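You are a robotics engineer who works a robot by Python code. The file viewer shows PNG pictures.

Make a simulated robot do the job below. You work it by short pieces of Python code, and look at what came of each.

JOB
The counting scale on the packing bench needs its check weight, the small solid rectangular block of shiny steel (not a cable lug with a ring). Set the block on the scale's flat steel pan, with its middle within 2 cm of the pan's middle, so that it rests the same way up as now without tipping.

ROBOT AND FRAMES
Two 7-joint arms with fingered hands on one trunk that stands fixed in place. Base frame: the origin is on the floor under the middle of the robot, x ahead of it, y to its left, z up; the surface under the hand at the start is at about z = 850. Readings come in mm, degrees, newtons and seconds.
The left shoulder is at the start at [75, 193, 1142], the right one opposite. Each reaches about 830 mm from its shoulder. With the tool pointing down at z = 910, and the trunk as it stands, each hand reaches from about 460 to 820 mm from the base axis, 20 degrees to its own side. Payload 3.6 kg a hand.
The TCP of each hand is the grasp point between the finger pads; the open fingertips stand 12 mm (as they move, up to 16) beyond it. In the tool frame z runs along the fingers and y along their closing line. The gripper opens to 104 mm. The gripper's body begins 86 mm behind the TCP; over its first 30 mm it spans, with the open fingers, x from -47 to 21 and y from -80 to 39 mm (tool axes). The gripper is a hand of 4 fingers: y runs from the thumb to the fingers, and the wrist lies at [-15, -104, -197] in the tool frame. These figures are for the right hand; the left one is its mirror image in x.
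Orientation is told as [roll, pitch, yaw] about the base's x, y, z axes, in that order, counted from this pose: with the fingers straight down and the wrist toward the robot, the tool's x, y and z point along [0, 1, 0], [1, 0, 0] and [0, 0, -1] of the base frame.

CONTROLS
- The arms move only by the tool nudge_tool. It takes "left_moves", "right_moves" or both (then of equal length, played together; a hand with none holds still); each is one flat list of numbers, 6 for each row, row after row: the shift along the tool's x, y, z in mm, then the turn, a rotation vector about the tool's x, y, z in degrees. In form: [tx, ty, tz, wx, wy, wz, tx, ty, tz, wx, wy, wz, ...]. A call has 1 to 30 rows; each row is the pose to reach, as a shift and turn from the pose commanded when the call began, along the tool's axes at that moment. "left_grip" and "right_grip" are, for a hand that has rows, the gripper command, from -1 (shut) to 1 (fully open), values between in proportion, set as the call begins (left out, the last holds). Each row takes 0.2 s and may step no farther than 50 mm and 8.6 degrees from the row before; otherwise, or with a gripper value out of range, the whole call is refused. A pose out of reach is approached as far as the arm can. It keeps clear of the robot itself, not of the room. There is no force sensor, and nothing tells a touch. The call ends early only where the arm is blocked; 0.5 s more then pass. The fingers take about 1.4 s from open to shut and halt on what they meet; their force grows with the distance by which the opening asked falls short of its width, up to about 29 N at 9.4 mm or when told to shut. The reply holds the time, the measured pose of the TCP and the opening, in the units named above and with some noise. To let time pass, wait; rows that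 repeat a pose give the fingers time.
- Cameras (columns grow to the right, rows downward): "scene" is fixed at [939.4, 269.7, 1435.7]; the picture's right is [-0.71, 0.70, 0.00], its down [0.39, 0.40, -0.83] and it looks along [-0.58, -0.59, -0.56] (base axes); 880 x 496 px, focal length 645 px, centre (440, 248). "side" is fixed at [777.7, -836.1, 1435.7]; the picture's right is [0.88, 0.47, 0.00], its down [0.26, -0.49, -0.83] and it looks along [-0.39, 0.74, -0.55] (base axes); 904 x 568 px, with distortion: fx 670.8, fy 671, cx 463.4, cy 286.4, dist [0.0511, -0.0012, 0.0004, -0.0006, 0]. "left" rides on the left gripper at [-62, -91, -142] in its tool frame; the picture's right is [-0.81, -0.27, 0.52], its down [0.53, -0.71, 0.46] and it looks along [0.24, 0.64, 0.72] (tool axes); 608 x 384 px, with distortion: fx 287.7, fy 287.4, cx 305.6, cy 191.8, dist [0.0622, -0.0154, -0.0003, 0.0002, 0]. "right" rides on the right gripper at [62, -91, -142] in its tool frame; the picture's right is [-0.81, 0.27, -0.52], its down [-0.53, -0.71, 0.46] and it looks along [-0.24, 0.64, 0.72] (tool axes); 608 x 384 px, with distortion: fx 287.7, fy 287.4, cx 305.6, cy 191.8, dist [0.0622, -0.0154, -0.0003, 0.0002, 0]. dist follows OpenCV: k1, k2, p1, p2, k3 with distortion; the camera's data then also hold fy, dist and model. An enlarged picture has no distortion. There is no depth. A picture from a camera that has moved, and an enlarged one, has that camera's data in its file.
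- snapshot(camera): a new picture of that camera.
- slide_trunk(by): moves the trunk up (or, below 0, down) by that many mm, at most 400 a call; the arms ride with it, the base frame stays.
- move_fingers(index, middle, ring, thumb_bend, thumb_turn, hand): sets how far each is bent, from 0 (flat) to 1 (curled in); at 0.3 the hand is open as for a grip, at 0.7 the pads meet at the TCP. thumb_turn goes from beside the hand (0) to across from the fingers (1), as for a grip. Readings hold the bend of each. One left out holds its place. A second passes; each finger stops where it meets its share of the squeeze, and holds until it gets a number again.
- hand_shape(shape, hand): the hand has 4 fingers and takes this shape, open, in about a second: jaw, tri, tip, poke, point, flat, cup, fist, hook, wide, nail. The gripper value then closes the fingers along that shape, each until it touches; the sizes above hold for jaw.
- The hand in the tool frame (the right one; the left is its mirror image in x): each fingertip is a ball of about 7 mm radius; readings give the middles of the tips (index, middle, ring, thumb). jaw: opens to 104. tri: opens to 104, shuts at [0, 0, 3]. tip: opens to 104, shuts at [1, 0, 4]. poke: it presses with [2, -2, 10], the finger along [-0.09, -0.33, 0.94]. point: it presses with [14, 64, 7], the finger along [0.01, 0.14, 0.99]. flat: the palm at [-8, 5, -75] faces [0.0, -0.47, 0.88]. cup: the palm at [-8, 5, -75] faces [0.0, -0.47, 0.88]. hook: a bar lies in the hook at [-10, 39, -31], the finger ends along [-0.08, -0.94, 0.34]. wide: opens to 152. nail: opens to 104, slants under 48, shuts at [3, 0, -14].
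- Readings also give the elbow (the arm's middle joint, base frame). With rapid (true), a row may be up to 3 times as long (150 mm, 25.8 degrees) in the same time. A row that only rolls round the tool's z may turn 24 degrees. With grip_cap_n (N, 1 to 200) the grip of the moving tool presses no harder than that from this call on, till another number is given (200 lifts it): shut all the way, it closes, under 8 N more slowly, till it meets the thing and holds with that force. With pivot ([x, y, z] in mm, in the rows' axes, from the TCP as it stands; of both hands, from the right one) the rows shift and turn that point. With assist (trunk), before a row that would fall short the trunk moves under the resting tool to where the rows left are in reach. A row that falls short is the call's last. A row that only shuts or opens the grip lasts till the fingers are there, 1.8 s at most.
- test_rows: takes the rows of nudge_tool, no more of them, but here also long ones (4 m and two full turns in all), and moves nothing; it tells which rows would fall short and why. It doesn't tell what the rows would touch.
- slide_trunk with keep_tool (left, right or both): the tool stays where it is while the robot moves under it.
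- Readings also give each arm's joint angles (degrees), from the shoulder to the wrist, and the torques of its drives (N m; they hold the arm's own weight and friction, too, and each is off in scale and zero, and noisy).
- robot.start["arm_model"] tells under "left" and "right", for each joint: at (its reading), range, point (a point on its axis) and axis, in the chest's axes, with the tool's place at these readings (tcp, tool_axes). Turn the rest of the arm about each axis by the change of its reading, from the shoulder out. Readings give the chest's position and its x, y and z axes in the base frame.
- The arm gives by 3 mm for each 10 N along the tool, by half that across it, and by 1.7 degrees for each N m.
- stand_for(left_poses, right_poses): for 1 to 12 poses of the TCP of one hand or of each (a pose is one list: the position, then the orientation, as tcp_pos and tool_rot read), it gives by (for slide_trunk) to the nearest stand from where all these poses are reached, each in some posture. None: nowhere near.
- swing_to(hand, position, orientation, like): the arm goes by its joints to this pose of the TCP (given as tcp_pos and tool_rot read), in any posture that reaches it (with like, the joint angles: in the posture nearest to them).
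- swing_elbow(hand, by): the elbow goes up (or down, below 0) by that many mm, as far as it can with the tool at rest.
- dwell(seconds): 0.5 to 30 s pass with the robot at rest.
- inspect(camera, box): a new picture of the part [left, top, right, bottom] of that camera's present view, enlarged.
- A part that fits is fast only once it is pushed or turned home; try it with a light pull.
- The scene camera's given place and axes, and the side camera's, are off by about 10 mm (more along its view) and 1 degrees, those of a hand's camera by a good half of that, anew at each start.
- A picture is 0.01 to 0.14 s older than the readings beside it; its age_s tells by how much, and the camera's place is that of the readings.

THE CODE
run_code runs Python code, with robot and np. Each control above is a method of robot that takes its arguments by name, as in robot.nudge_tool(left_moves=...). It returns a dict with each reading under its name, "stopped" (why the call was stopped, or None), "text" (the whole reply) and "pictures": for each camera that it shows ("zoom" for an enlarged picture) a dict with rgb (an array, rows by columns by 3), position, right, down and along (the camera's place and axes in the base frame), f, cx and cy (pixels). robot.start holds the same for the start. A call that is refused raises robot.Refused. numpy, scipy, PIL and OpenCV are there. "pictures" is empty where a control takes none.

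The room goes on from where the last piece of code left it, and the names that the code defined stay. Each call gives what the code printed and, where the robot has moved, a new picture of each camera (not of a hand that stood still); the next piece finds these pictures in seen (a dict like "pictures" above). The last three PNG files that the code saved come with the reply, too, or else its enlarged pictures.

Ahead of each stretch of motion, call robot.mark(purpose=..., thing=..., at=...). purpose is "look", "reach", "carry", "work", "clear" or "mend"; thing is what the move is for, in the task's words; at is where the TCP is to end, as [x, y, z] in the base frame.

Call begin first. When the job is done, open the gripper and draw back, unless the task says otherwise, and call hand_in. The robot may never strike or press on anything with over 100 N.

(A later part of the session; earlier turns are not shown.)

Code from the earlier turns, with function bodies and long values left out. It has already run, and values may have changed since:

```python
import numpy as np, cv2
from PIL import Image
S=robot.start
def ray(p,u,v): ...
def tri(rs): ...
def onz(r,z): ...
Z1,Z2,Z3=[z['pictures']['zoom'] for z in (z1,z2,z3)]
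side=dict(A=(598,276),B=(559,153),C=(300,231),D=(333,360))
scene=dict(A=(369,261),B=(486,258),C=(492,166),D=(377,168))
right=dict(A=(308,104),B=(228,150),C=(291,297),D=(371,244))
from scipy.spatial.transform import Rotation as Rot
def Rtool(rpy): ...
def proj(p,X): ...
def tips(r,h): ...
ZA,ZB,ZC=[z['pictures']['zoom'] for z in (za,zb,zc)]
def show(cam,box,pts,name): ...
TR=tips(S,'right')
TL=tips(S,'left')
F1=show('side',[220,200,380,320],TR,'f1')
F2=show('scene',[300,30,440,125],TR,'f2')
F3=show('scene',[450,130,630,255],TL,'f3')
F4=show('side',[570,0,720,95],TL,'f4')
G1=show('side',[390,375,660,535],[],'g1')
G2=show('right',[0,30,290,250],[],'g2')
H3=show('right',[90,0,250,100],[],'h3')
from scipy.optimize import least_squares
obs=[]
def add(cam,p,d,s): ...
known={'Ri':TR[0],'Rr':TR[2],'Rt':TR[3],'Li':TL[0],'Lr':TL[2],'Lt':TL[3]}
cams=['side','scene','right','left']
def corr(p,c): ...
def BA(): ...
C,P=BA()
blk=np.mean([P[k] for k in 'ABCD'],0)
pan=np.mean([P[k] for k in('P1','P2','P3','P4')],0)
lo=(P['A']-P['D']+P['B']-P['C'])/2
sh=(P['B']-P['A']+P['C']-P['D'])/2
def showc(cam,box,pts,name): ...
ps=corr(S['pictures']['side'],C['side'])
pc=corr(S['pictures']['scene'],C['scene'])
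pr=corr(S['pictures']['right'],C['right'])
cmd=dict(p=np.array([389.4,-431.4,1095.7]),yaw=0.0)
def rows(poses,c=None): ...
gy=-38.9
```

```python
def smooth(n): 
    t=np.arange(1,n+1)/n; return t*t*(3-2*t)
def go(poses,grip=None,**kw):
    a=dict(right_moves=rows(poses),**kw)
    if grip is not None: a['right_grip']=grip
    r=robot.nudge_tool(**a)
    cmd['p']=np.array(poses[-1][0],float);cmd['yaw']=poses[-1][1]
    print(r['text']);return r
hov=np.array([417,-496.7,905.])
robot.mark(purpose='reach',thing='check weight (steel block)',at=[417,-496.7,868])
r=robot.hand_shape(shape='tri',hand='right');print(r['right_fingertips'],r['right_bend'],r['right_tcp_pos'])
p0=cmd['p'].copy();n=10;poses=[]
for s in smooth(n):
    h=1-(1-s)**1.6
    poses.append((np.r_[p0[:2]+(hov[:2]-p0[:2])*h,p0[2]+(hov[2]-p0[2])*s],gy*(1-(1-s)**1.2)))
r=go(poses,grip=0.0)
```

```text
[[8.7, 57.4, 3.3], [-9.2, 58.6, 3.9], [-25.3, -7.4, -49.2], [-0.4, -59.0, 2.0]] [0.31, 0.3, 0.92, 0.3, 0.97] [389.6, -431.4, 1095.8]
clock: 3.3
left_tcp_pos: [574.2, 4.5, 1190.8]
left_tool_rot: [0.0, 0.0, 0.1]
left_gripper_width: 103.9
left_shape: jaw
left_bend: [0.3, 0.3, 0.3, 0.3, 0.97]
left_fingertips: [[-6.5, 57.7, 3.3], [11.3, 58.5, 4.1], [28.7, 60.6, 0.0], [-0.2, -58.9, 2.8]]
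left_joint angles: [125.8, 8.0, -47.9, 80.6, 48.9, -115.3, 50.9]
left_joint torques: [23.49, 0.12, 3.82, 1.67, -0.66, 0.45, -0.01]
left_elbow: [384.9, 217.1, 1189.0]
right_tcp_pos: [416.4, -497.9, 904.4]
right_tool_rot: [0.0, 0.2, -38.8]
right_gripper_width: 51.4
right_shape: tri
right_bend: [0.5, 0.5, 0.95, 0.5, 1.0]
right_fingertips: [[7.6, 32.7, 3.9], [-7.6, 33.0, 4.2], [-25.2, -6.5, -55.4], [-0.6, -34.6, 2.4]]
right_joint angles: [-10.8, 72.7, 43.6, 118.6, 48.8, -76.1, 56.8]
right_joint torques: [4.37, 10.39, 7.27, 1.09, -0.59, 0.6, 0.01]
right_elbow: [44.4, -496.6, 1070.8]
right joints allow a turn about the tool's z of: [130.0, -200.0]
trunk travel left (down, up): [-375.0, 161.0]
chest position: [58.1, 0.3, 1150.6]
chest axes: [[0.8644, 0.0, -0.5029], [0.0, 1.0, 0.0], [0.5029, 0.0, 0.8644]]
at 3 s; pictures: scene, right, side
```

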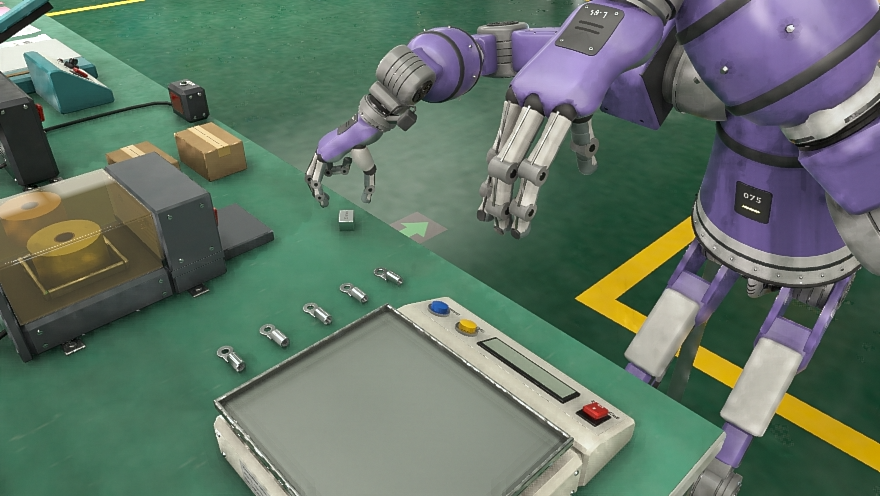

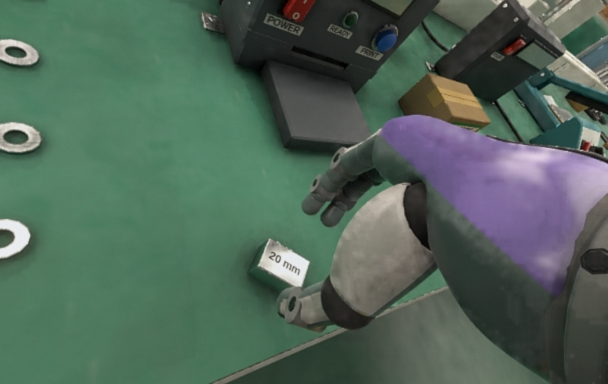

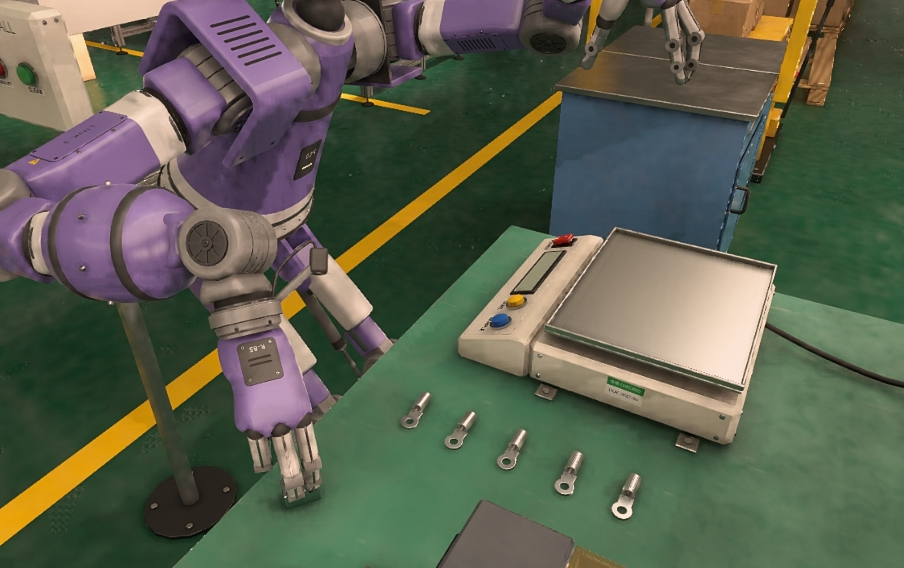

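```python
T=tips(r,'right')
def corrhand(p,c,p0):
    # carry the hand camera's correction along with the camera
    A0=np.array([p0['right'],p0['down'],p0['along']]).T;A1=np.array([p['right'],p['down'],p['along']]).T
    M=A1@A0.T
    return corr(p,np.r_[M@c[:3],M@c[3:]])
def showc(cam,box,pts,name,balls=[]):
    z=robot.inspect(camera=cam,box=box)['pictures']['zoom']
    q=corrhand(z,C[cam],S['pictures'][cam]); im=z['rgb'].copy()
    for X in pts:
        u,v=proj(q,X)
        cv2.circle(im,(int(round(u)),int(round(v))),2,(255,0,0),-1)
        print(name,np.round(X,1),round(u,1),round(v,1))
    for X in balls:
        u,v=proj(q,X);dist=(np.array(X)-q['position'])@q['along']
        cv2.circle(im,(int(round(u)),int(round(v))),int(7*z['f']/dist),(255,255,0),1)
    Image.fromarray(im).save(name+'.png'); return q
cs=[P[k] for k in ('A','B','C','D','Ab','Bb','Cb','Db')]
M1=showc('right',[220,180,380,335],cs,'m1',T[[0,1,3]])
M2=showc('scene',[290,155,410,240],cs,'m2',T[[0,1,3]])
M3=showc('side',[240,440,360,520],cs,'m3',T[[0,1,3]])
```

```text
m1 [ 437.1 -490.2  869.7] 221.7 140.8
m1 [ 419.1 -475.8  869.7] 190.2 211.3
m1 [ 396.8 -503.1  869.7] 297.9 272.4
m1 [ 415.  -517.6  869.7] 321.1 200.0
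m1 [ 437.2 -490.4  850.4] 196.0 161.9
m1 [ 419.1 -475.8  850.4] 164.2 229.5
m1 [ 396.9 -503.2  850.4] 266.0 285.8
m1 [ 415.  -517.7  850.4] 289.8 217.1
m2 [ 437.1 -490.2  869.7] 375.4 388.6
m2 [ 419.1 -475.8  869.7] 457.8 385.6
m2 [ 396.8 -503.1  869.7] 461.5 321.1
m2 [ 415.  -517.6  869.7] 380.7 323.8
m2 [ 437.2 -490.4  850.4] 379.7 445.8
m2 [ 419.1 -475.8  850.4] 462.0 442.9
m2 [ 396.9 -503.2  850.4] 465.4 377.3
m2 [ 415.  -517.7  850.4] 385.5 380.2
m3 [ 437.1 -490.2  869.7] 587.8 330.4
m3 [ 419.1 -475.8  869.7] 551.2 215.2
m3 [ 396.8 -503.1  869.7] 310.2 287.6
m3 [ 415.  -517.6  869.7] 341.1 407.4
m3 [ 437.2 -490.4  850.4] 602.2 419.8
m3 [ 419.1 -475.8  850.4] 566.3 302.8
m3 [ 396.9 -503.2  850.4] 328.8 375.8
m3 [ 415.  -517.7  850.4] 359.6 496.2
at 3 s; pictures: m1.png, m2.png, m3.png
```

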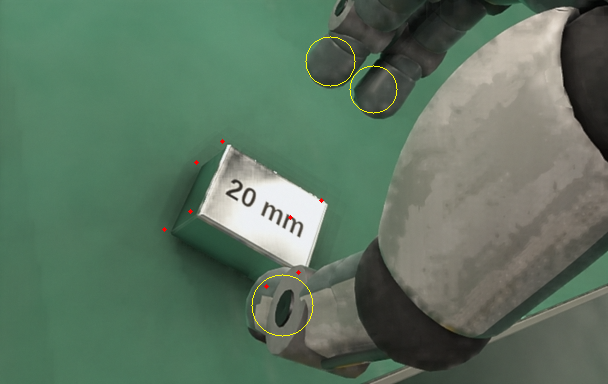

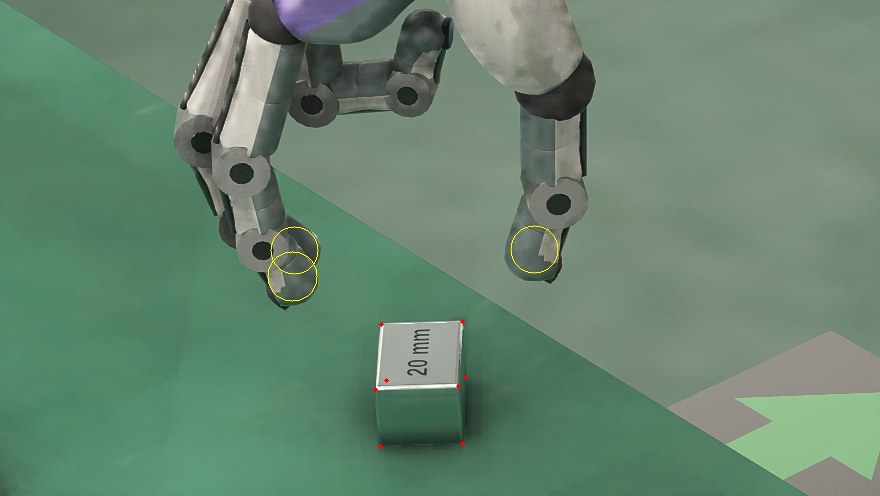

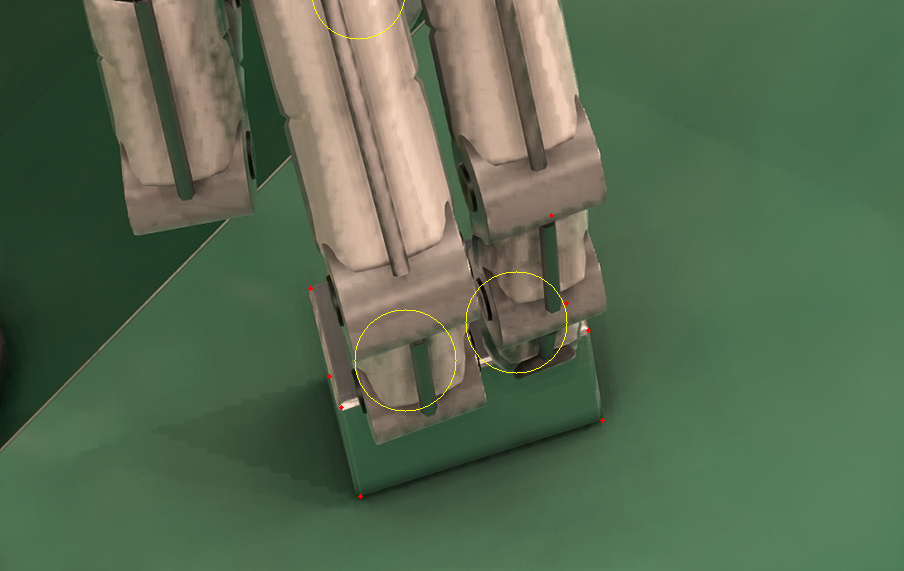

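```python
g=np.array([416.6,-497.2,866.5])
robot.mark(purpose='reach',thing='check weight (steel block)',at=list(g))
p0=cmd['p'].copy()
r=go([(p0+(g-p0)*s,gy) for s in smooth(4)])
r=go([(g,gy)],grip=-1,grip_cap_n=15)
T=tips(r,'right')
M1=showc('right',[220,150,380,305],cs,'m1',T[[0,1,3]])
M2=showc('scene',[290,165,410,250],cs,'m2',T[[0,1,3]])
M3=showc('side',[240,450,360,530],cs,'m3',T[[0,1,3]])
```

```text
clock: 4.5
left_tcp_pos: [574.2, 4.6, 1190.7]
left_tool_rot: [0.0, 0.0, 0.1]
left_gripper_width: 103.9
left_shape: jaw
left_bend: [0.3, 0.3, 0.3, 0.3, 0.97]
left_fingertips: [[-6.5, 57.7, 3.3], [11.3, 58.5, 4.1], [28.7, 60.6, 0.0], [-0.2, -58.9, 2.8]]
left_joint angles: [125.8, 8.0, -47.9, 80.6, 49.0, -115.3, 50.9]
left_joint torques: [23.9, 0.12, 3.66, 1.68, -0.63, 0.47, -0.02]
left_elbow: [384.9, 217.1, 1189.0]
right_tcp_pos: [416.6, -496.9, 866.9]
right_tool_rot: [0.0, 0.2, -38.8]
right_gripper_width: 51.4
right_shape: tri
right_bend: [0.5, 0.5, 0.95, 0.5, 1.0]
right_fingertips: [[7.6, 32.7, 3.9], [-7.6, 33.0, 4.2], [-25.2, -6.5, -55.4], [-0.6, -34.6, 2.4]]
right_joint angles: [-11.6, 72.4, 37.3, 117.2, 44.6, -70.3, 59.9]
right_joint torques: [4.19, 9.59, 7.04, 1.68, -0.67, 0.56, -0.06]
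right_elbow: [42.8, -493.4, 1065.5]
right joints allow a turn about the tool's z of: [160.0, -200.0]
trunk travel left (down, up): [-375.0, 161.0]
chest position: [58.1, 0.3, 1150.6]
chest axes: [[0.8644, 0.0, -0.5029], [0.0, 1.0, 0.0], [0.5029, 0.0, 0.8644]]
clock: 6.6
left_tcp_pos: [574.2, 4.6, 1190.7]
left_tool_rot: [0.0, 0.0, 0.1]
left_gripper_width: 103.9
left_shape: jaw
left_bend: [0.3, 0.3, 0.3, 0.3, 0.97]
left_fingertips: [[-6.5, 57.7, 3.3], [11.3, 58.5, 4.1], [28.7, 60.6, 0.0], [-0.2, -58.9, 2.8]]
left_joint angles: [125.8, 8.0, -47.9, 80.6, 49.0, -115.3, 50.9]
left_joint torques: [23.91, -0.14, 3.64, 1.82, -0.65, 0.46, 0.02]
left_elbow: [384.9, 217.1, 1189.0]
right_tcp_pos: [416.7, -496.7, 867.0]
right_tool_rot: [0.0, 0.1, -38.8]
right_gripper_width: 19.0
right_shape: tri
right_bend: [0.63, 0.64, 0.98, 0.61, 1.0]
right_fingertips: [[7.7, 15.1, 4.5], [-7.0, 15.1, 4.1], [-24.7, -7.1, -60.4], [-0.5, -17.8, 2.7]]
right_joint angles: [-11.6, 72.4, 37.3, 117.2, 44.6, -70.3, 59.8]
right_joint torques: [4.23, 9.49, 7.6, 1.85, -0.61, 0.42, -0.04]
right_elbow: [42.8, -493.4, 1065.5]
right joints allow a turn about the tool's z of: [160.0, -200.0]
trunk travel left (down, up): [-375.0, 161.0]
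chest position: [58.1, 0.3, 1150.6]
chest axes: [[0.8644, 0.0, -0.5029], [0.0, 1.0, 0.0], [0.5029, 0.0, 0.8644]]
m1 [ 437.1 -490.2  869.7] 287.1 161.1
m1 [ 419.1 -475.8  869.7] 256.2 238.0
m1 [ 396.8 -503.1  869.7] 377.3 310.9
m1 [ 415.  -517.6  869.7] 397.5 231.1
m1 [ 437.2 -490.4  850.4] 253.2 189.1
m1 [ 419.1 -475.8  850.4] 221.2 262.6
m1 [ 396.9 -503.2  850.4] 335.0 328.8
m1 [ 415.  -517.7  850.4] 356.9 253.4
m2 [ 437.1 -490.2  869.7] 375.4 330.2
m2 [ 419.1 -475.8  869.7] 457.8 327.2
m2 [ 396.8 -503.1  869.7] 461.5 262.7
m2 [ 415.  -517.6  869.7] 380.7 265.4
m2 [ 437.2 -490.4  850.4] 379.7 387.4
m2 [ 419.1 -475.8  850.4] 462.0 384.5
m2 [ 396.9 -503.2  850.4] 465.4 318.9
m2 [ 415.  -517.7  850.4] 385.5 321.8
m3 [ 437.1 -490.2  869.7] 587.3 259.8
m3 [ 419.1 -475.8  869.7] 550.6 144.6
m3 [ 396.8 -503.1  869.7] 309.4 216.9
m3 [ 415.  -517.6  869.7] 340.4 336.9
m3 [ 437.2 -490.4  850.4] 601.6 349.3
m3 [ 419.1 -475.8  850.4] 565.7 232.2
m3 [ 396.9 -503.2  850.4] 328.1 305.2
m3 [ 415.  -517.7  850.4] 358.9 425.7
at 7 s; pictures: scene, right, side, m1.png, m2.png, m3.png
```

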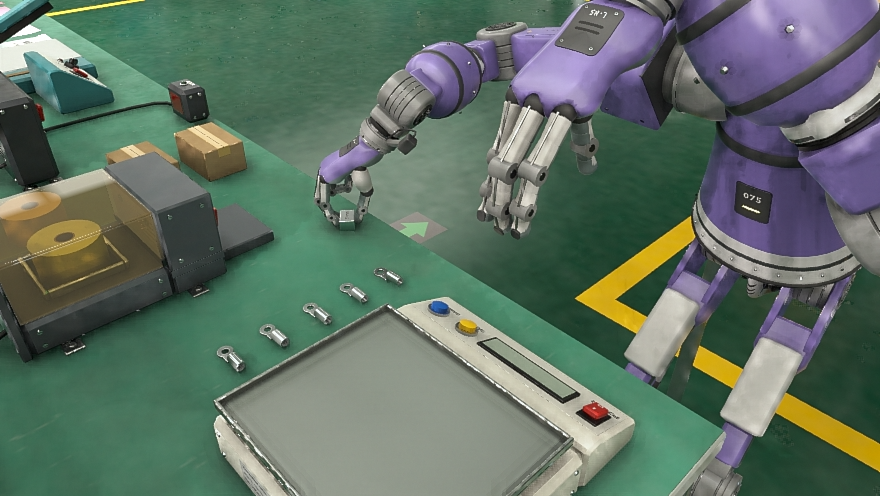

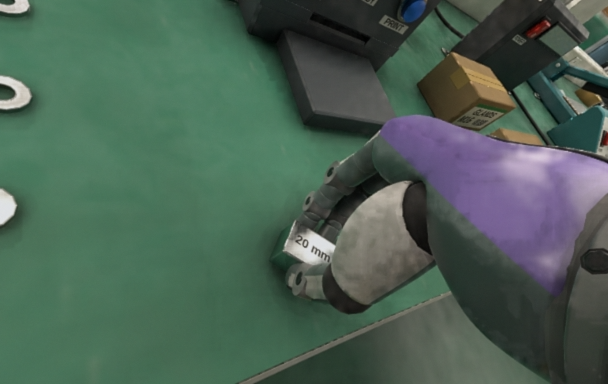

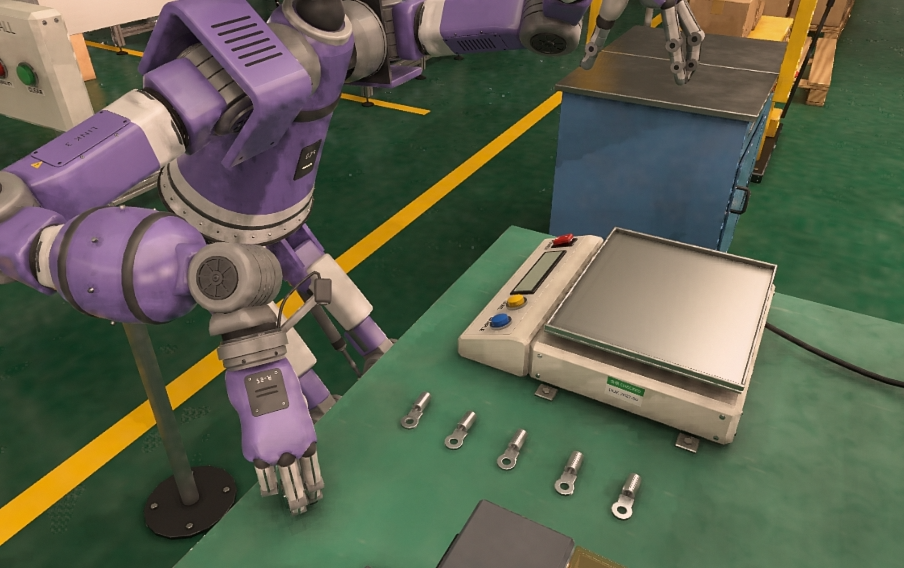

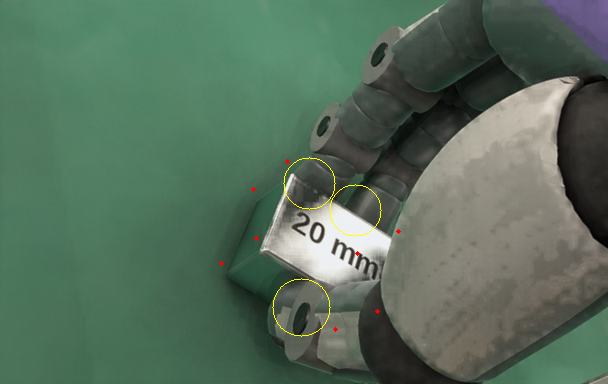

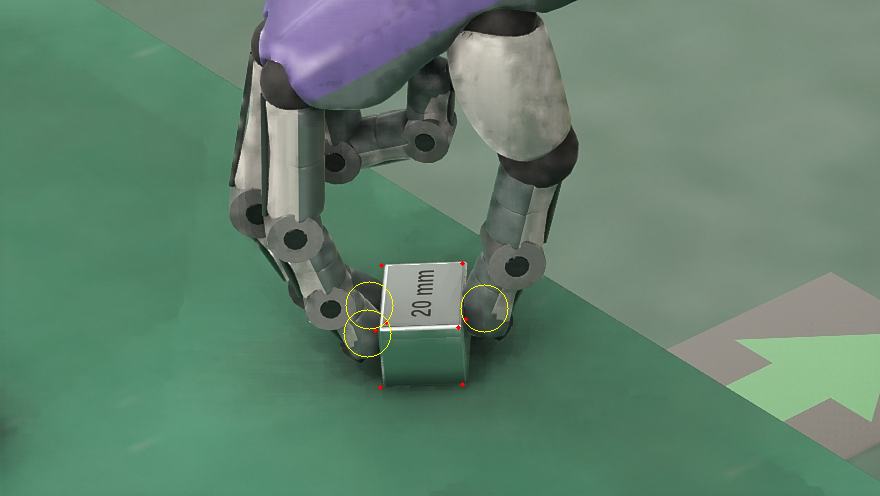

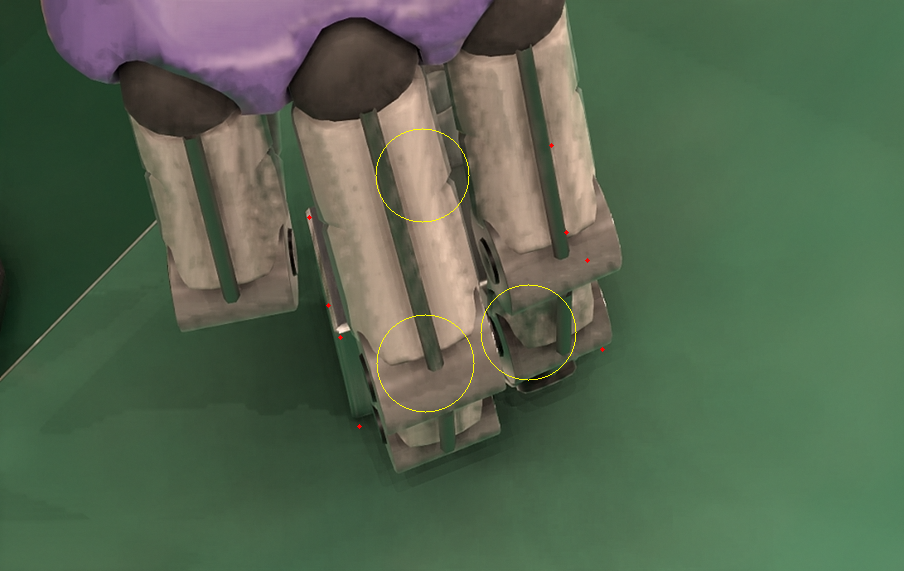

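```python
def bez(cp,n):
    cp=np.array(cp,float);t=np.linspace(0,1,400)[:,None]
    B=(1-t)**3*cp[0]+3*(1-t)**2*t*cp[1]+3*(1-t)*t**2*cp[2]+t**3*cp[3]
    L=np.r_[0,np.cumsum(np.linalg.norm(np.diff(B,axis=0),axis=1))]
    return np.array([[np.interp(s*L[-1],L,B[:,i]) for i in range(3)] for s in smooth(n)])
fy=25.
tgt=np.array([680.3,-70.2,960.])
pts=bez([g,[g[0],g[1],1035],[tgt[0],tgt[1],1010],tgt],22)
fr=np.linalg.norm(pts[:,:2]-g[:2],axis=1)/np.linalg.norm(tgt[:2]-g[:2])
poses=[(p,gy+(fy-gy)*f) for p,f in zip(pts,fr)]
print(np.linalg.norm(np.diff(pts,axis=0),axis=1).max())
t=robot.test_rows(right_moves=rows(poses));print(t['text'])
if 'every row is in reach' in t['text']:
    robot.mark(purpose='carry',thing='check weight (steel block)',at=[tgt[0],tgt[1],947])
    r=go(poses)
    T=tips(r,'right')
    pf=np.array([679.5,-70.6,930.7])
    M1=showc('right',[220,150,380,305],[pf],'m1',T[[0,1,3]])
    u,v=proj(pc,pf+[0,0,20]);M2=showc('scene',[int(u-70),int(v-45),int(u+70),int(v+45)],[pf],'m2',T[[0,1,3]])
    u,v=proj(ps,pf+[0,0,20]);M3=showc('side',[int(u-60),int(v-40),int(u+60),int(v+40)],[pf],'m3',T[[0,1,3]])
```

```text
38.50399563737819
every row is in reach
right fingertips at the last pose, as now bent (base frame): [[690.0, -57.0, 956.0], [697.0, -71.0, 956.0], [684.0, -96.0, 1020.0], [664.0, -78.0, 957.0]]
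clock: 12.7
left_tcp_pos: [574.3, 4.6, 1190.7]
left_tool_rot: [0.0, 0.0, 0.1]
left_gripper_width: 103.9
left_shape: jaw
left_bend: [0.3, 0.3, 0.3, 0.3, 0.97]
left_fingertips: [[-6.5, 57.7, 3.3], [11.3, 58.5, 4.1], [28.7, 60.6, 0.0], [-0.2, -58.9, 2.8]]
left_joint angles: [125.8, 8.0, -47.9, 80.6, 48.9, -115.3, 50.9]
left_joint torques: [23.56, 0.0, 3.78, 1.61, -0.65, 0.48, 0.0]
left_elbow: [384.9, 217.1, 1189.0]
right_tcp_pos: [681.2, -70.8, 959.3]
right_tool_rot: [0.1, 0.2, 25.0]
right_gripper_width: 18.8
right_shape: tri
right_bend: [0.64, 0.64, 1.0, 0.61, 1.0]
right_fingertips: [[8.9, 15.0, 4.2], [-7.0, 15.1, 4.1], [-24.7, -5.3, -64.6], [-0.5, -17.8, 2.7]]
right_joint angles: [95.6, 14.7, -37.9, 71.3, 42.4, -82.8, 7.5]
right_joint torques: [18.91, 0.29, 4.84, 4.89, -0.18, 1.0, 0.02]
right_elbow: [360.8, -253.3, 1032.8]
right joints allow a turn about the tool's z of: [70.0, -50.0]
trunk travel left (down, up): [-375.0, 161.0]
chest position: [58.2, 0.3, 1150.8]
chest axes: [[0.8644, 0.0, -0.5027], [0.0, 1.0, 0.0], [0.5027, 0.0, 0.8644]]
m1 [679.5 -70.6 930.7] 274.3 281.0
m2 [679.5 -70.6 930.7] 447.0 325.2
m3 [679.5 -70.6 930.7] 439.4 379.0
at 13 s; pictures: scene, right, side, m1.png, m2.png, m3.png
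```

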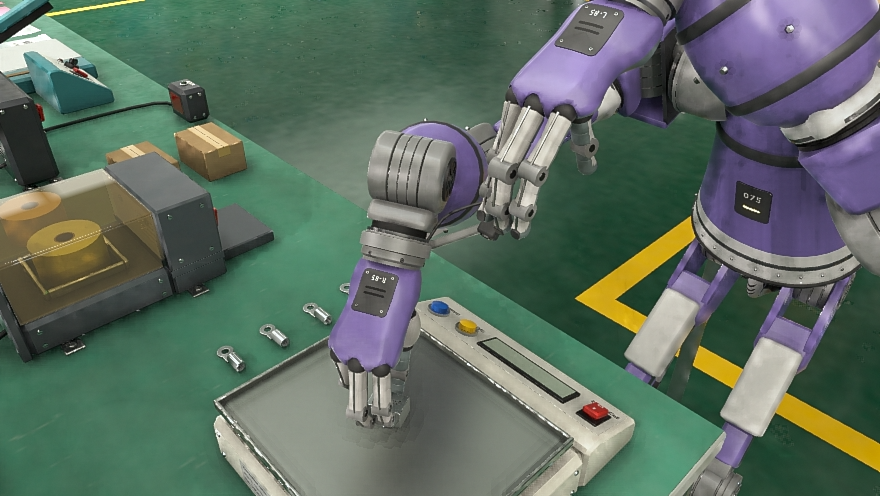

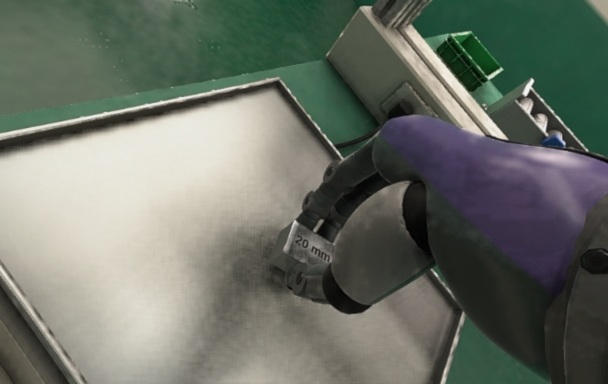

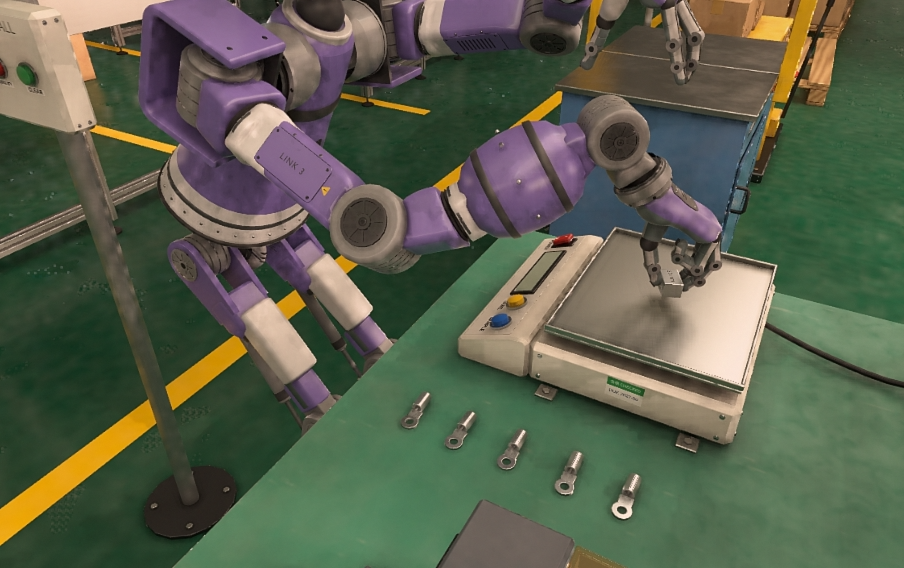

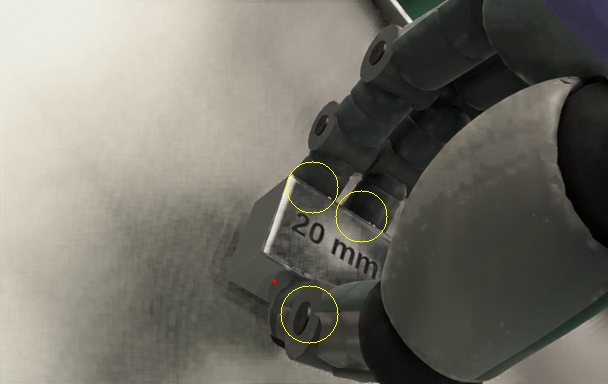

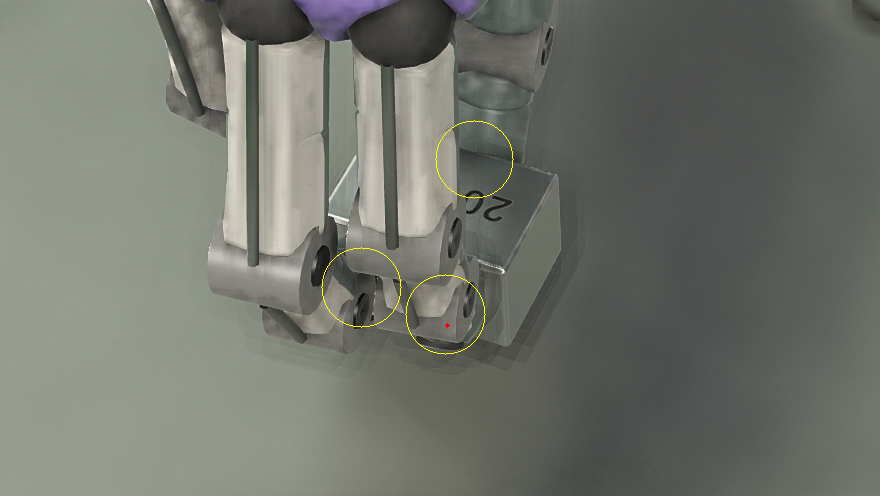

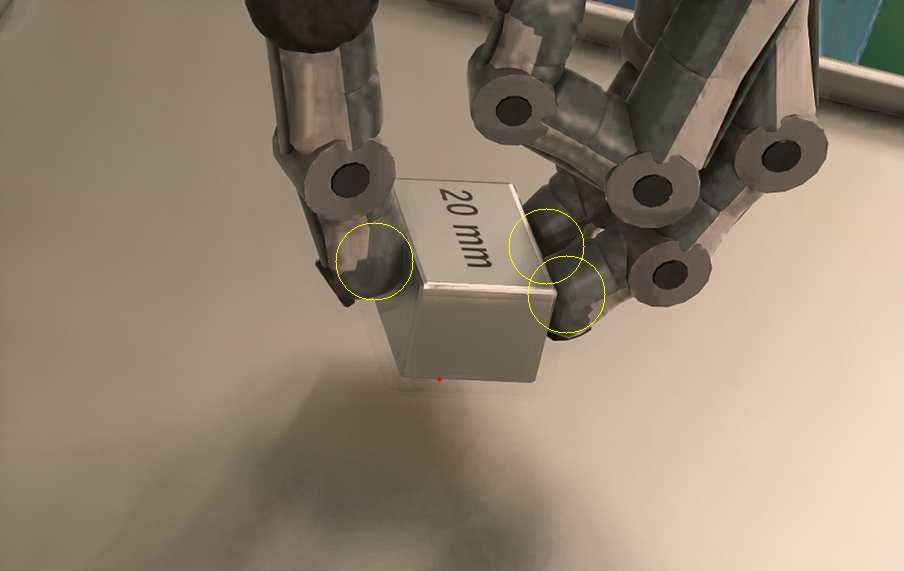

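```python
for k,a,b in [('A',(504,268),(513,183)),('B',(558,174),(395,178)),('D',(328,215),(556,290))]:
    print(k,tri([ray(M2,*a),ray(M3,*b)]))
Rg=Rtool([0,.1,-38.8]);Rn=Rtool(r['right_tool_rot'])
loc={k:Rg.T@(P[k]-[416.7,-496.7,867.0])+[0,-1,0] for k in ('A','B','C','D','Ab','Bb','Cb','Db')}
for k,v in loc.items():
    X=np.array(r['right_tcp_pos'])+Rn@v;print(k,X.round(1),proj(M2,X).round(),proj(M3,X).round())
```

```text
A (array([681.97131943, -51.48665164, 963.36862978]), [0.5, 0.5])
B (array([662.25034436, -60.53752824, 963.99997922]), [1.1, 1.1])
D (array([696.49464656, -81.81116608, 962.63448107]), [0.8, 0.8])
A [683.5 -50.  962. ] [501. 285.] [520. 186.]
B [662.6 -59.9 962. ] [555. 189.] [391. 182.]
C [677.3 -91.9 962. ] [374. 133.] [428. 289.]
D [698.3 -82.  962. ] [316. 226.] [562. 294.]
Ab [683.7 -50.  942.7] [503. 360.] [501. 275.]
Bb [662.6 -59.8 942.8] [556. 264.] [373. 271.]
Cb [677.3 -91.9 942.7] [379. 207.] [409. 380.]
Db [698.3 -82.  942.7] [322. 300.] [541. 385.]
at 13 s; pictures: none, as the robot has not moved
```

```python
pl=np.array([680.3,-70.2,947.0])
robot.mark(purpose='carry',thing='check weight (steel block)',at=list(pl))
p0=cmd['p'].copy()
r=go([(p0+(pl-p0)*s,fy) for s in (0.35,0.7,0.9,1.0)])
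T=tips(r,'right')
u,v=proj(pc,pf+[0,0,20]);M2=showc('scene',[int(u-70),int(v-45),int(u+70),int(v+45)],[pf],'m2',T[[0,1,3]])
u,v=proj(ps,pf+[0,0,20]);M3=showc('side',[int(u-60),int(v-40),int(u+60),int(v+40)],[pf],'m3',T[[0,1,3]])
```

```text
clock: 13.9
left_tcp_pos: [574.3, 4.6, 1190.6]
left_tool_rot: [0.0, 0.0, 0.1]
left_gripper_width: 103.9
left_shape: jaw
left_bend: [0.3, 0.3, 0.3, 0.3, 0.97]
left_fingertips: [[-6.5, 57.7, 3.3], [11.3, 58.5, 4.1], [28.7, 60.6, 0.0], [-0.2, -58.9, 2.8]]
left_joint angles: [125.8, 8.0, -47.9, 80.6, 48.9, -115.3, 50.9]
left_joint torques: [23.81, 0.31, 3.62, 1.94, -0.64, 0.45, 0.02]
left_elbow: [384.9, 217.1, 1189.0]
right_tcp_pos: [680.0, -70.0, 946.8]
right_tool_rot: [0.2, 0.2, 24.9]
right_gripper_width: 18.8
right_shape: tri
right_bend: [0.64, 0.64, 1.0, 0.61, 1.0]
right_fingertips: [[8.9, 15.0, 4.2], [-7.0, 15.1, 4.1], [-24.7, -5.3, -64.6], [-0.5, -17.8, 2.7]]
right_joint angles: [94.1, 14.9, -38.1, 71.8, 41.8, -81.6, 7.6]
right_joint torques: [18.67, 0.37, 5.35, 4.69, -0.03, 0.91, 0.03]
right_elbow: [362.8, -256.2, 1024.5]
right joints allow a turn about the tool's z of: [80.0, -50.0]
trunk travel left (down, up): [-375.0, 161.0]
chest position: [58.1, 0.3, 1150.8]
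chest axes: [[0.8645, 0.0, -0.5027], [0.0, 1.0, 0.0], [0.5027, 0.0, 0.8645]]
m2 [679.5 -70.6 930.7] 447.0 325.2
m3 [679.5 -70.6 930.7] 439.4 379.0
at 14 s; pictures: scene, right, side, m2.png, m3.png
```

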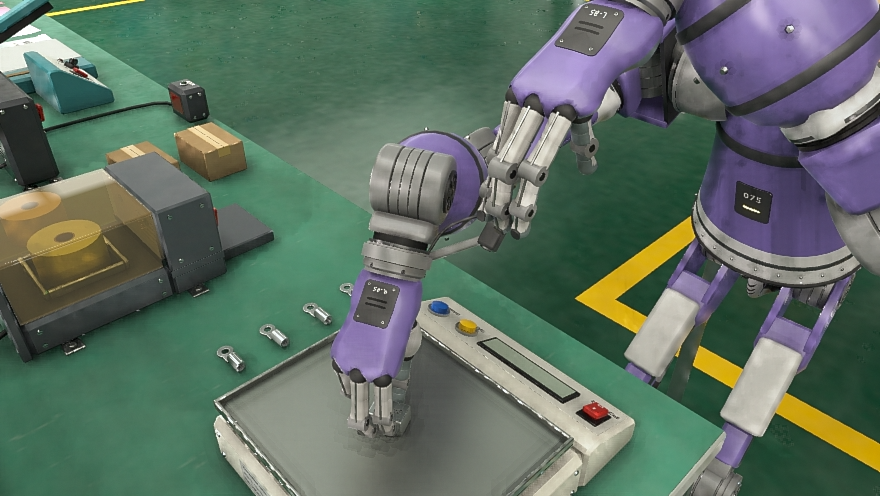

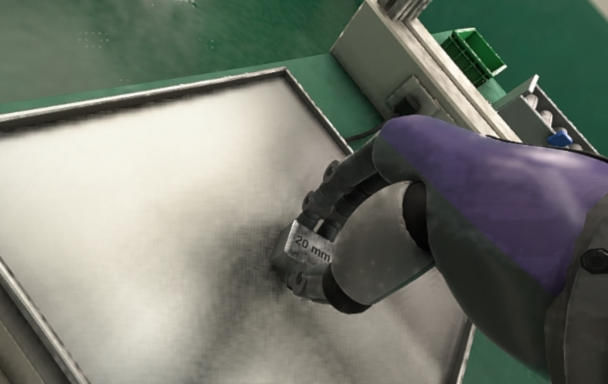

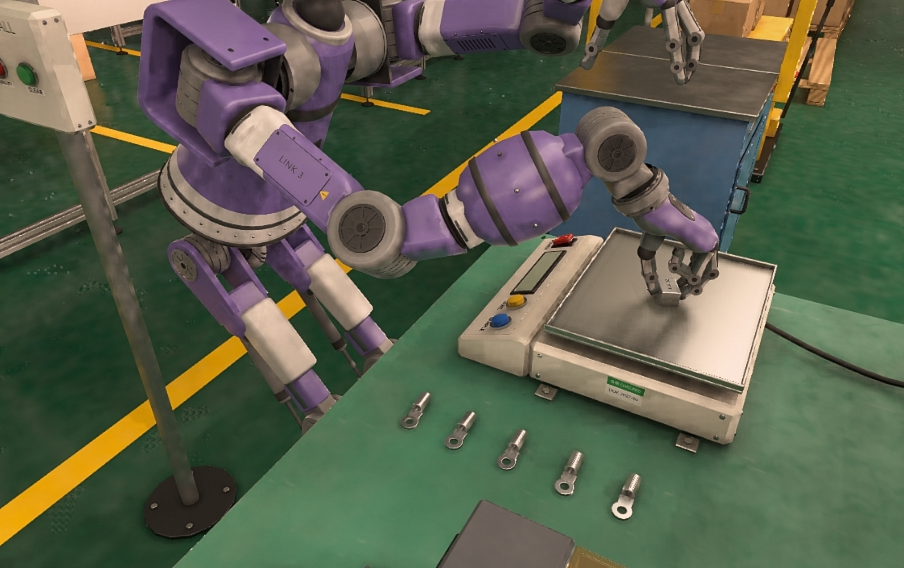

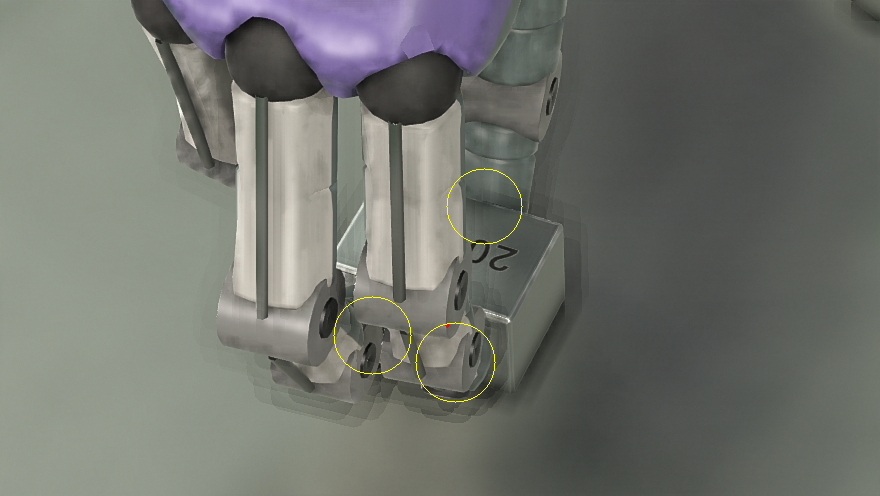

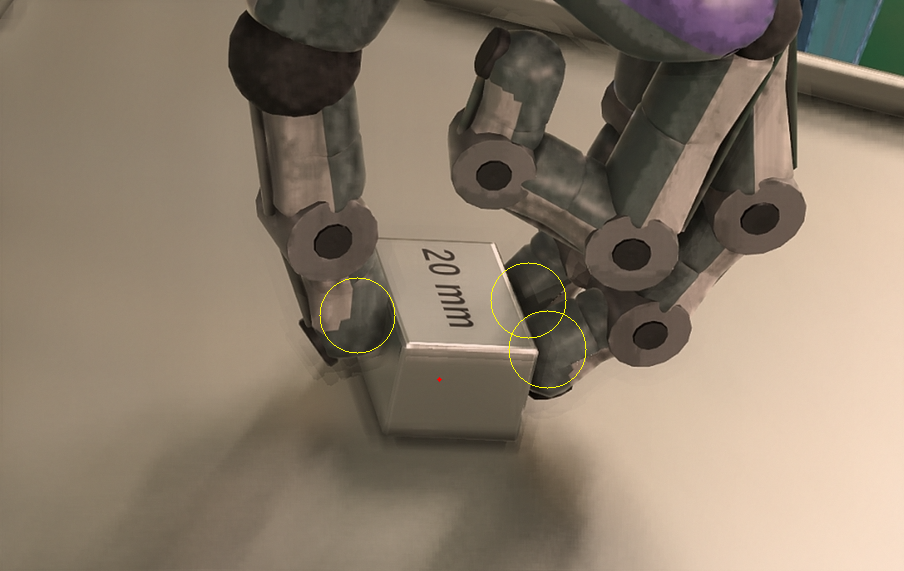

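```python
for k,a,b in [('A',(509,318),(494,243)),('B',(563,223),(377,238)),('D',(336,265),(537,350))]:
    print(k,tri([ray(M2,*a),ray(M3,*b)]))
end=np.array([610,-200,1040.])
pts=bez([pl,pl+[0,0,70],[665,-110,1035],end],10)
back=[(p,fy-15*np.linalg.norm(p[:2]-pl[:2])/np.linalg.norm(end[:2]-pl[:2])) for p in pts]
print(pts.round(0));print(robot.test_rows(right_moves=rows(back))['text'])
u,v=proj(ps,pf+[5,-15,3]);M4=showc('side',[int(u-30),int(v-20),int(u+30),int(v+20)],[],'m4')
```

```text
A (array([681.06252628, -51.4878075 , 950.02106294]), [0.3, 0.3])
B (array([661.24013051, -60.55265849, 950.70159461]), [1.1, 1.1])
D (array([695.63672496, -81.58502935, 949.42376069]), [0.7, 0.7])
[[ 680.  -70.  953.]
 [ 680.  -72.  968.]
 [ 677.  -77.  989.]
 [ 670.  -92. 1011.]
 [ 659. -115. 1025.]
 [ 645. -140. 1033.]
 [ 632. -163. 1037.]
 [ 621. -182. 1039.]
 [ 613. -195. 1040.]
 [ 610. -200. 1040.]]
every row is in reach
right fingertips at the last pose, as now bent (base frame): [[623.0, -189.0, 1036.0], [626.0, -206.0, 1036.0], [609.0, -226.0, 1105.0], [592.0, -203.0, 1037.0]]
at 14 s; pictures: scene, side, m4.png
```

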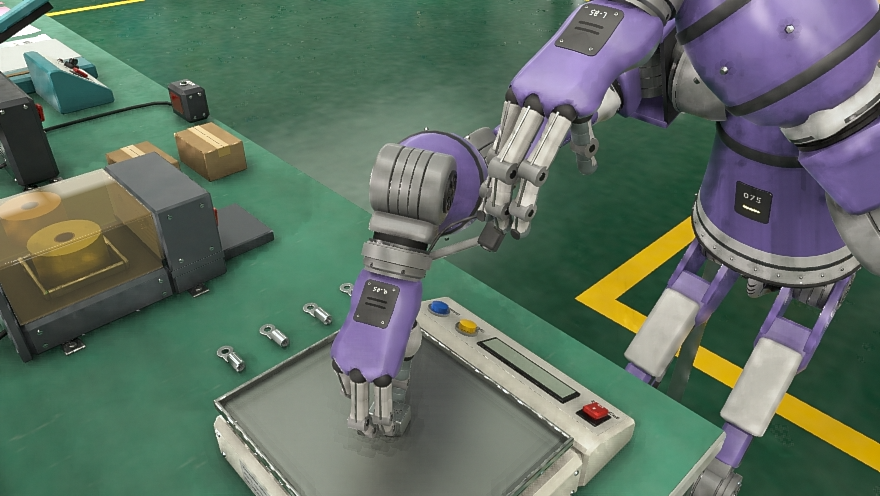

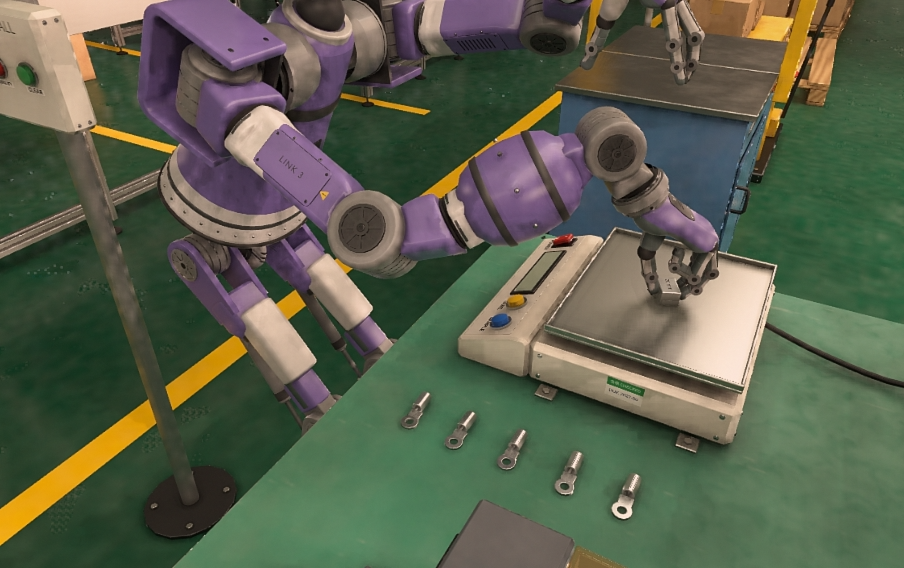

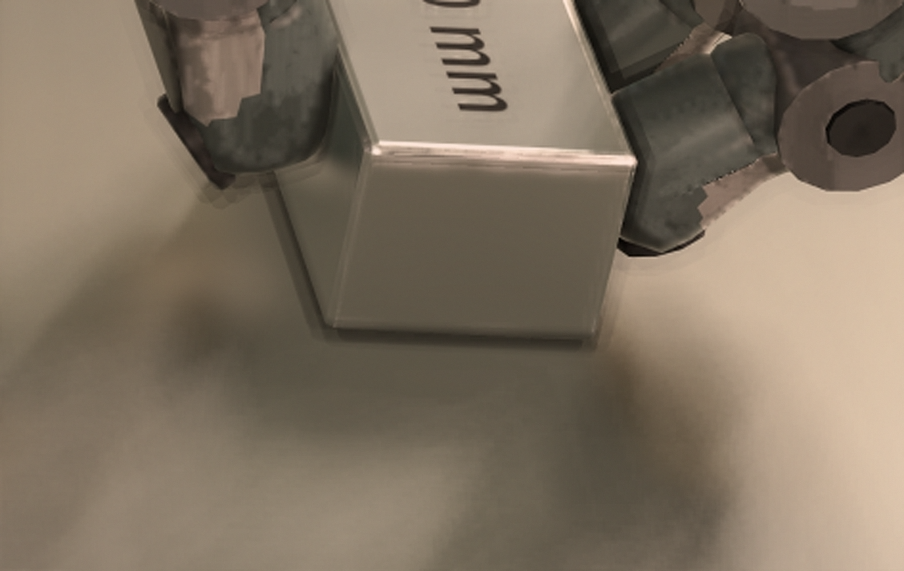

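```python
robot.mark(purpose='clear',thing='check weight (steel block)',at=list(end))
r=go([(pl,fy)],grip=0.0)
if r['right_gripper_width']>40:
    r=go(back,grip=1.0)
u,v=proj(pc,pf+[0,0,20]);M2=showc('scene',[int(u-70),int(v-45),int(u+70),int(v+45)],[pf],'m2')
u,v=proj(ps,pf+[0,0,20]);M3=showc('side',[int(u-60),int(v-40),int(u+60),int(v+40)],[pf],'m3')
```

```text
clock: 15.5
left_tcp_pos: [574.2, 4.6, 1190.7]
left_tool_rot: [0.0, 0.0, 0.1]
left_gripper_width: 103.9
left_shape: jaw
left_bend: [0.3, 0.3, 0.3, 0.3, 0.97]
left_fingertips: [[-6.5, 57.7, 3.3], [11.3, 58.5, 4.1], [28.7, 60.6, 0.0], [-0.2, -58.9, 2.8]]
left_joint angles: [125.8, 8.0, -47.9, 80.6, 48.9, -115.3, 50.9]
left_joint torques: [24.06, 0.14, 3.71, 1.66, -0.65, 0.46, -0.01]
left_elbow: [384.9, 217.1, 1189.0]
right_tcp_pos: [679.9, -70.0, 947.3]
right_tool_rot: [0.3, 0.2, 24.9]
right_gripper_width: 51.4
right_shape: tri
right_bend: [0.5, 0.5, 0.95, 0.5, 1.0]
right_fingertips: [[9.1, 33.8, 4.4], [-7.6, 32.6, 4.0], [-24.3, -6.9, -55.6], [0.3, -34.3, 2.9]]
right_joint angles: [94.1, 14.9, -38.1, 71.7, 41.9, -81.7, 7.6]
right_joint torques: [18.28, -0.33, 4.53, 4.7, -0.09, 0.84, -0.04]
right_elbow: [362.8, -256.2, 1024.5]
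right joints allow a turn about the tool's z of: [80.0, -50.0]
trunk travel left (down, up): [-375.0, 161.0]
chest position: [58.1, 0.3, 1150.8]
chest axes: [[0.8645, 0.0, -0.5027], [0.0, 1.0, 0.0], [0.5027, 0.0, 0.8645]]
clock: 17.9
left_tcp_pos: [574.2, 4.5, 1190.7]
left_tool_rot: [0.0, 0.0, 0.1]
left_gripper_width: 103.9
left_shape: jaw
left_bend: [0.3, 0.3, 0.3, 0.3, 0.97]
left_fingertips: [[-6.5, 57.7, 3.3], [11.3, 58.5, 4.1], [28.7, 60.6, 0.0], [-0.2, -58.9, 2.8]]
left_joint angles: [125.6, 8.1, -47.9, 80.7, 48.9, -115.2, 51.0]
left_joint torques: [24.08, 0.13, 3.65, 1.68, -0.69, 0.43, 0.0]
left_elbow: [384.9, 217.1, 1189.0]
right_tcp_pos: [609.6, -200.8, 1041.4]
right_tool_rot: [-0.2, 0.1, 10.2]
right_gripper_width: 97.7
right_shape: tri
right_bend: [0.31, 0.3, 0.95, 0.34, 0.98]
right_fingertips: [[9.0, 57.0, 2.0], [-9.0, 59.9, 3.6], [-24.3, -6.9, -55.6], [-0.3, -58.8, 3.7]]
right_joint angles: [93.8, 32.6, -28.6, 95.4, 46.6, -101.1, 20.7]
right_joint torques: [15.97, 1.45, 4.89, 2.66, -0.21, 0.66, -0.02]
right_elbow: [329.8, -348.0, 1045.2]
right joints allow a turn about the tool's z of: [130.0, -100.0]
trunk travel left (down, up): [-375.0, 161.0]
chest position: [58.5, -0.3, 1151.1]
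chest axes: [[0.8649, 0.0, -0.5019], [0.0, 1.0, 0.0001], [0.5019, -0.0001, 0.8649]]
m2 [679.5 -70.6 930.7] 447.0 325.2
m3 [679.5 -70.6 930.7] 439.4 379.0
at 18 s; pictures: scene, right, side, m2.png, m3.png
```

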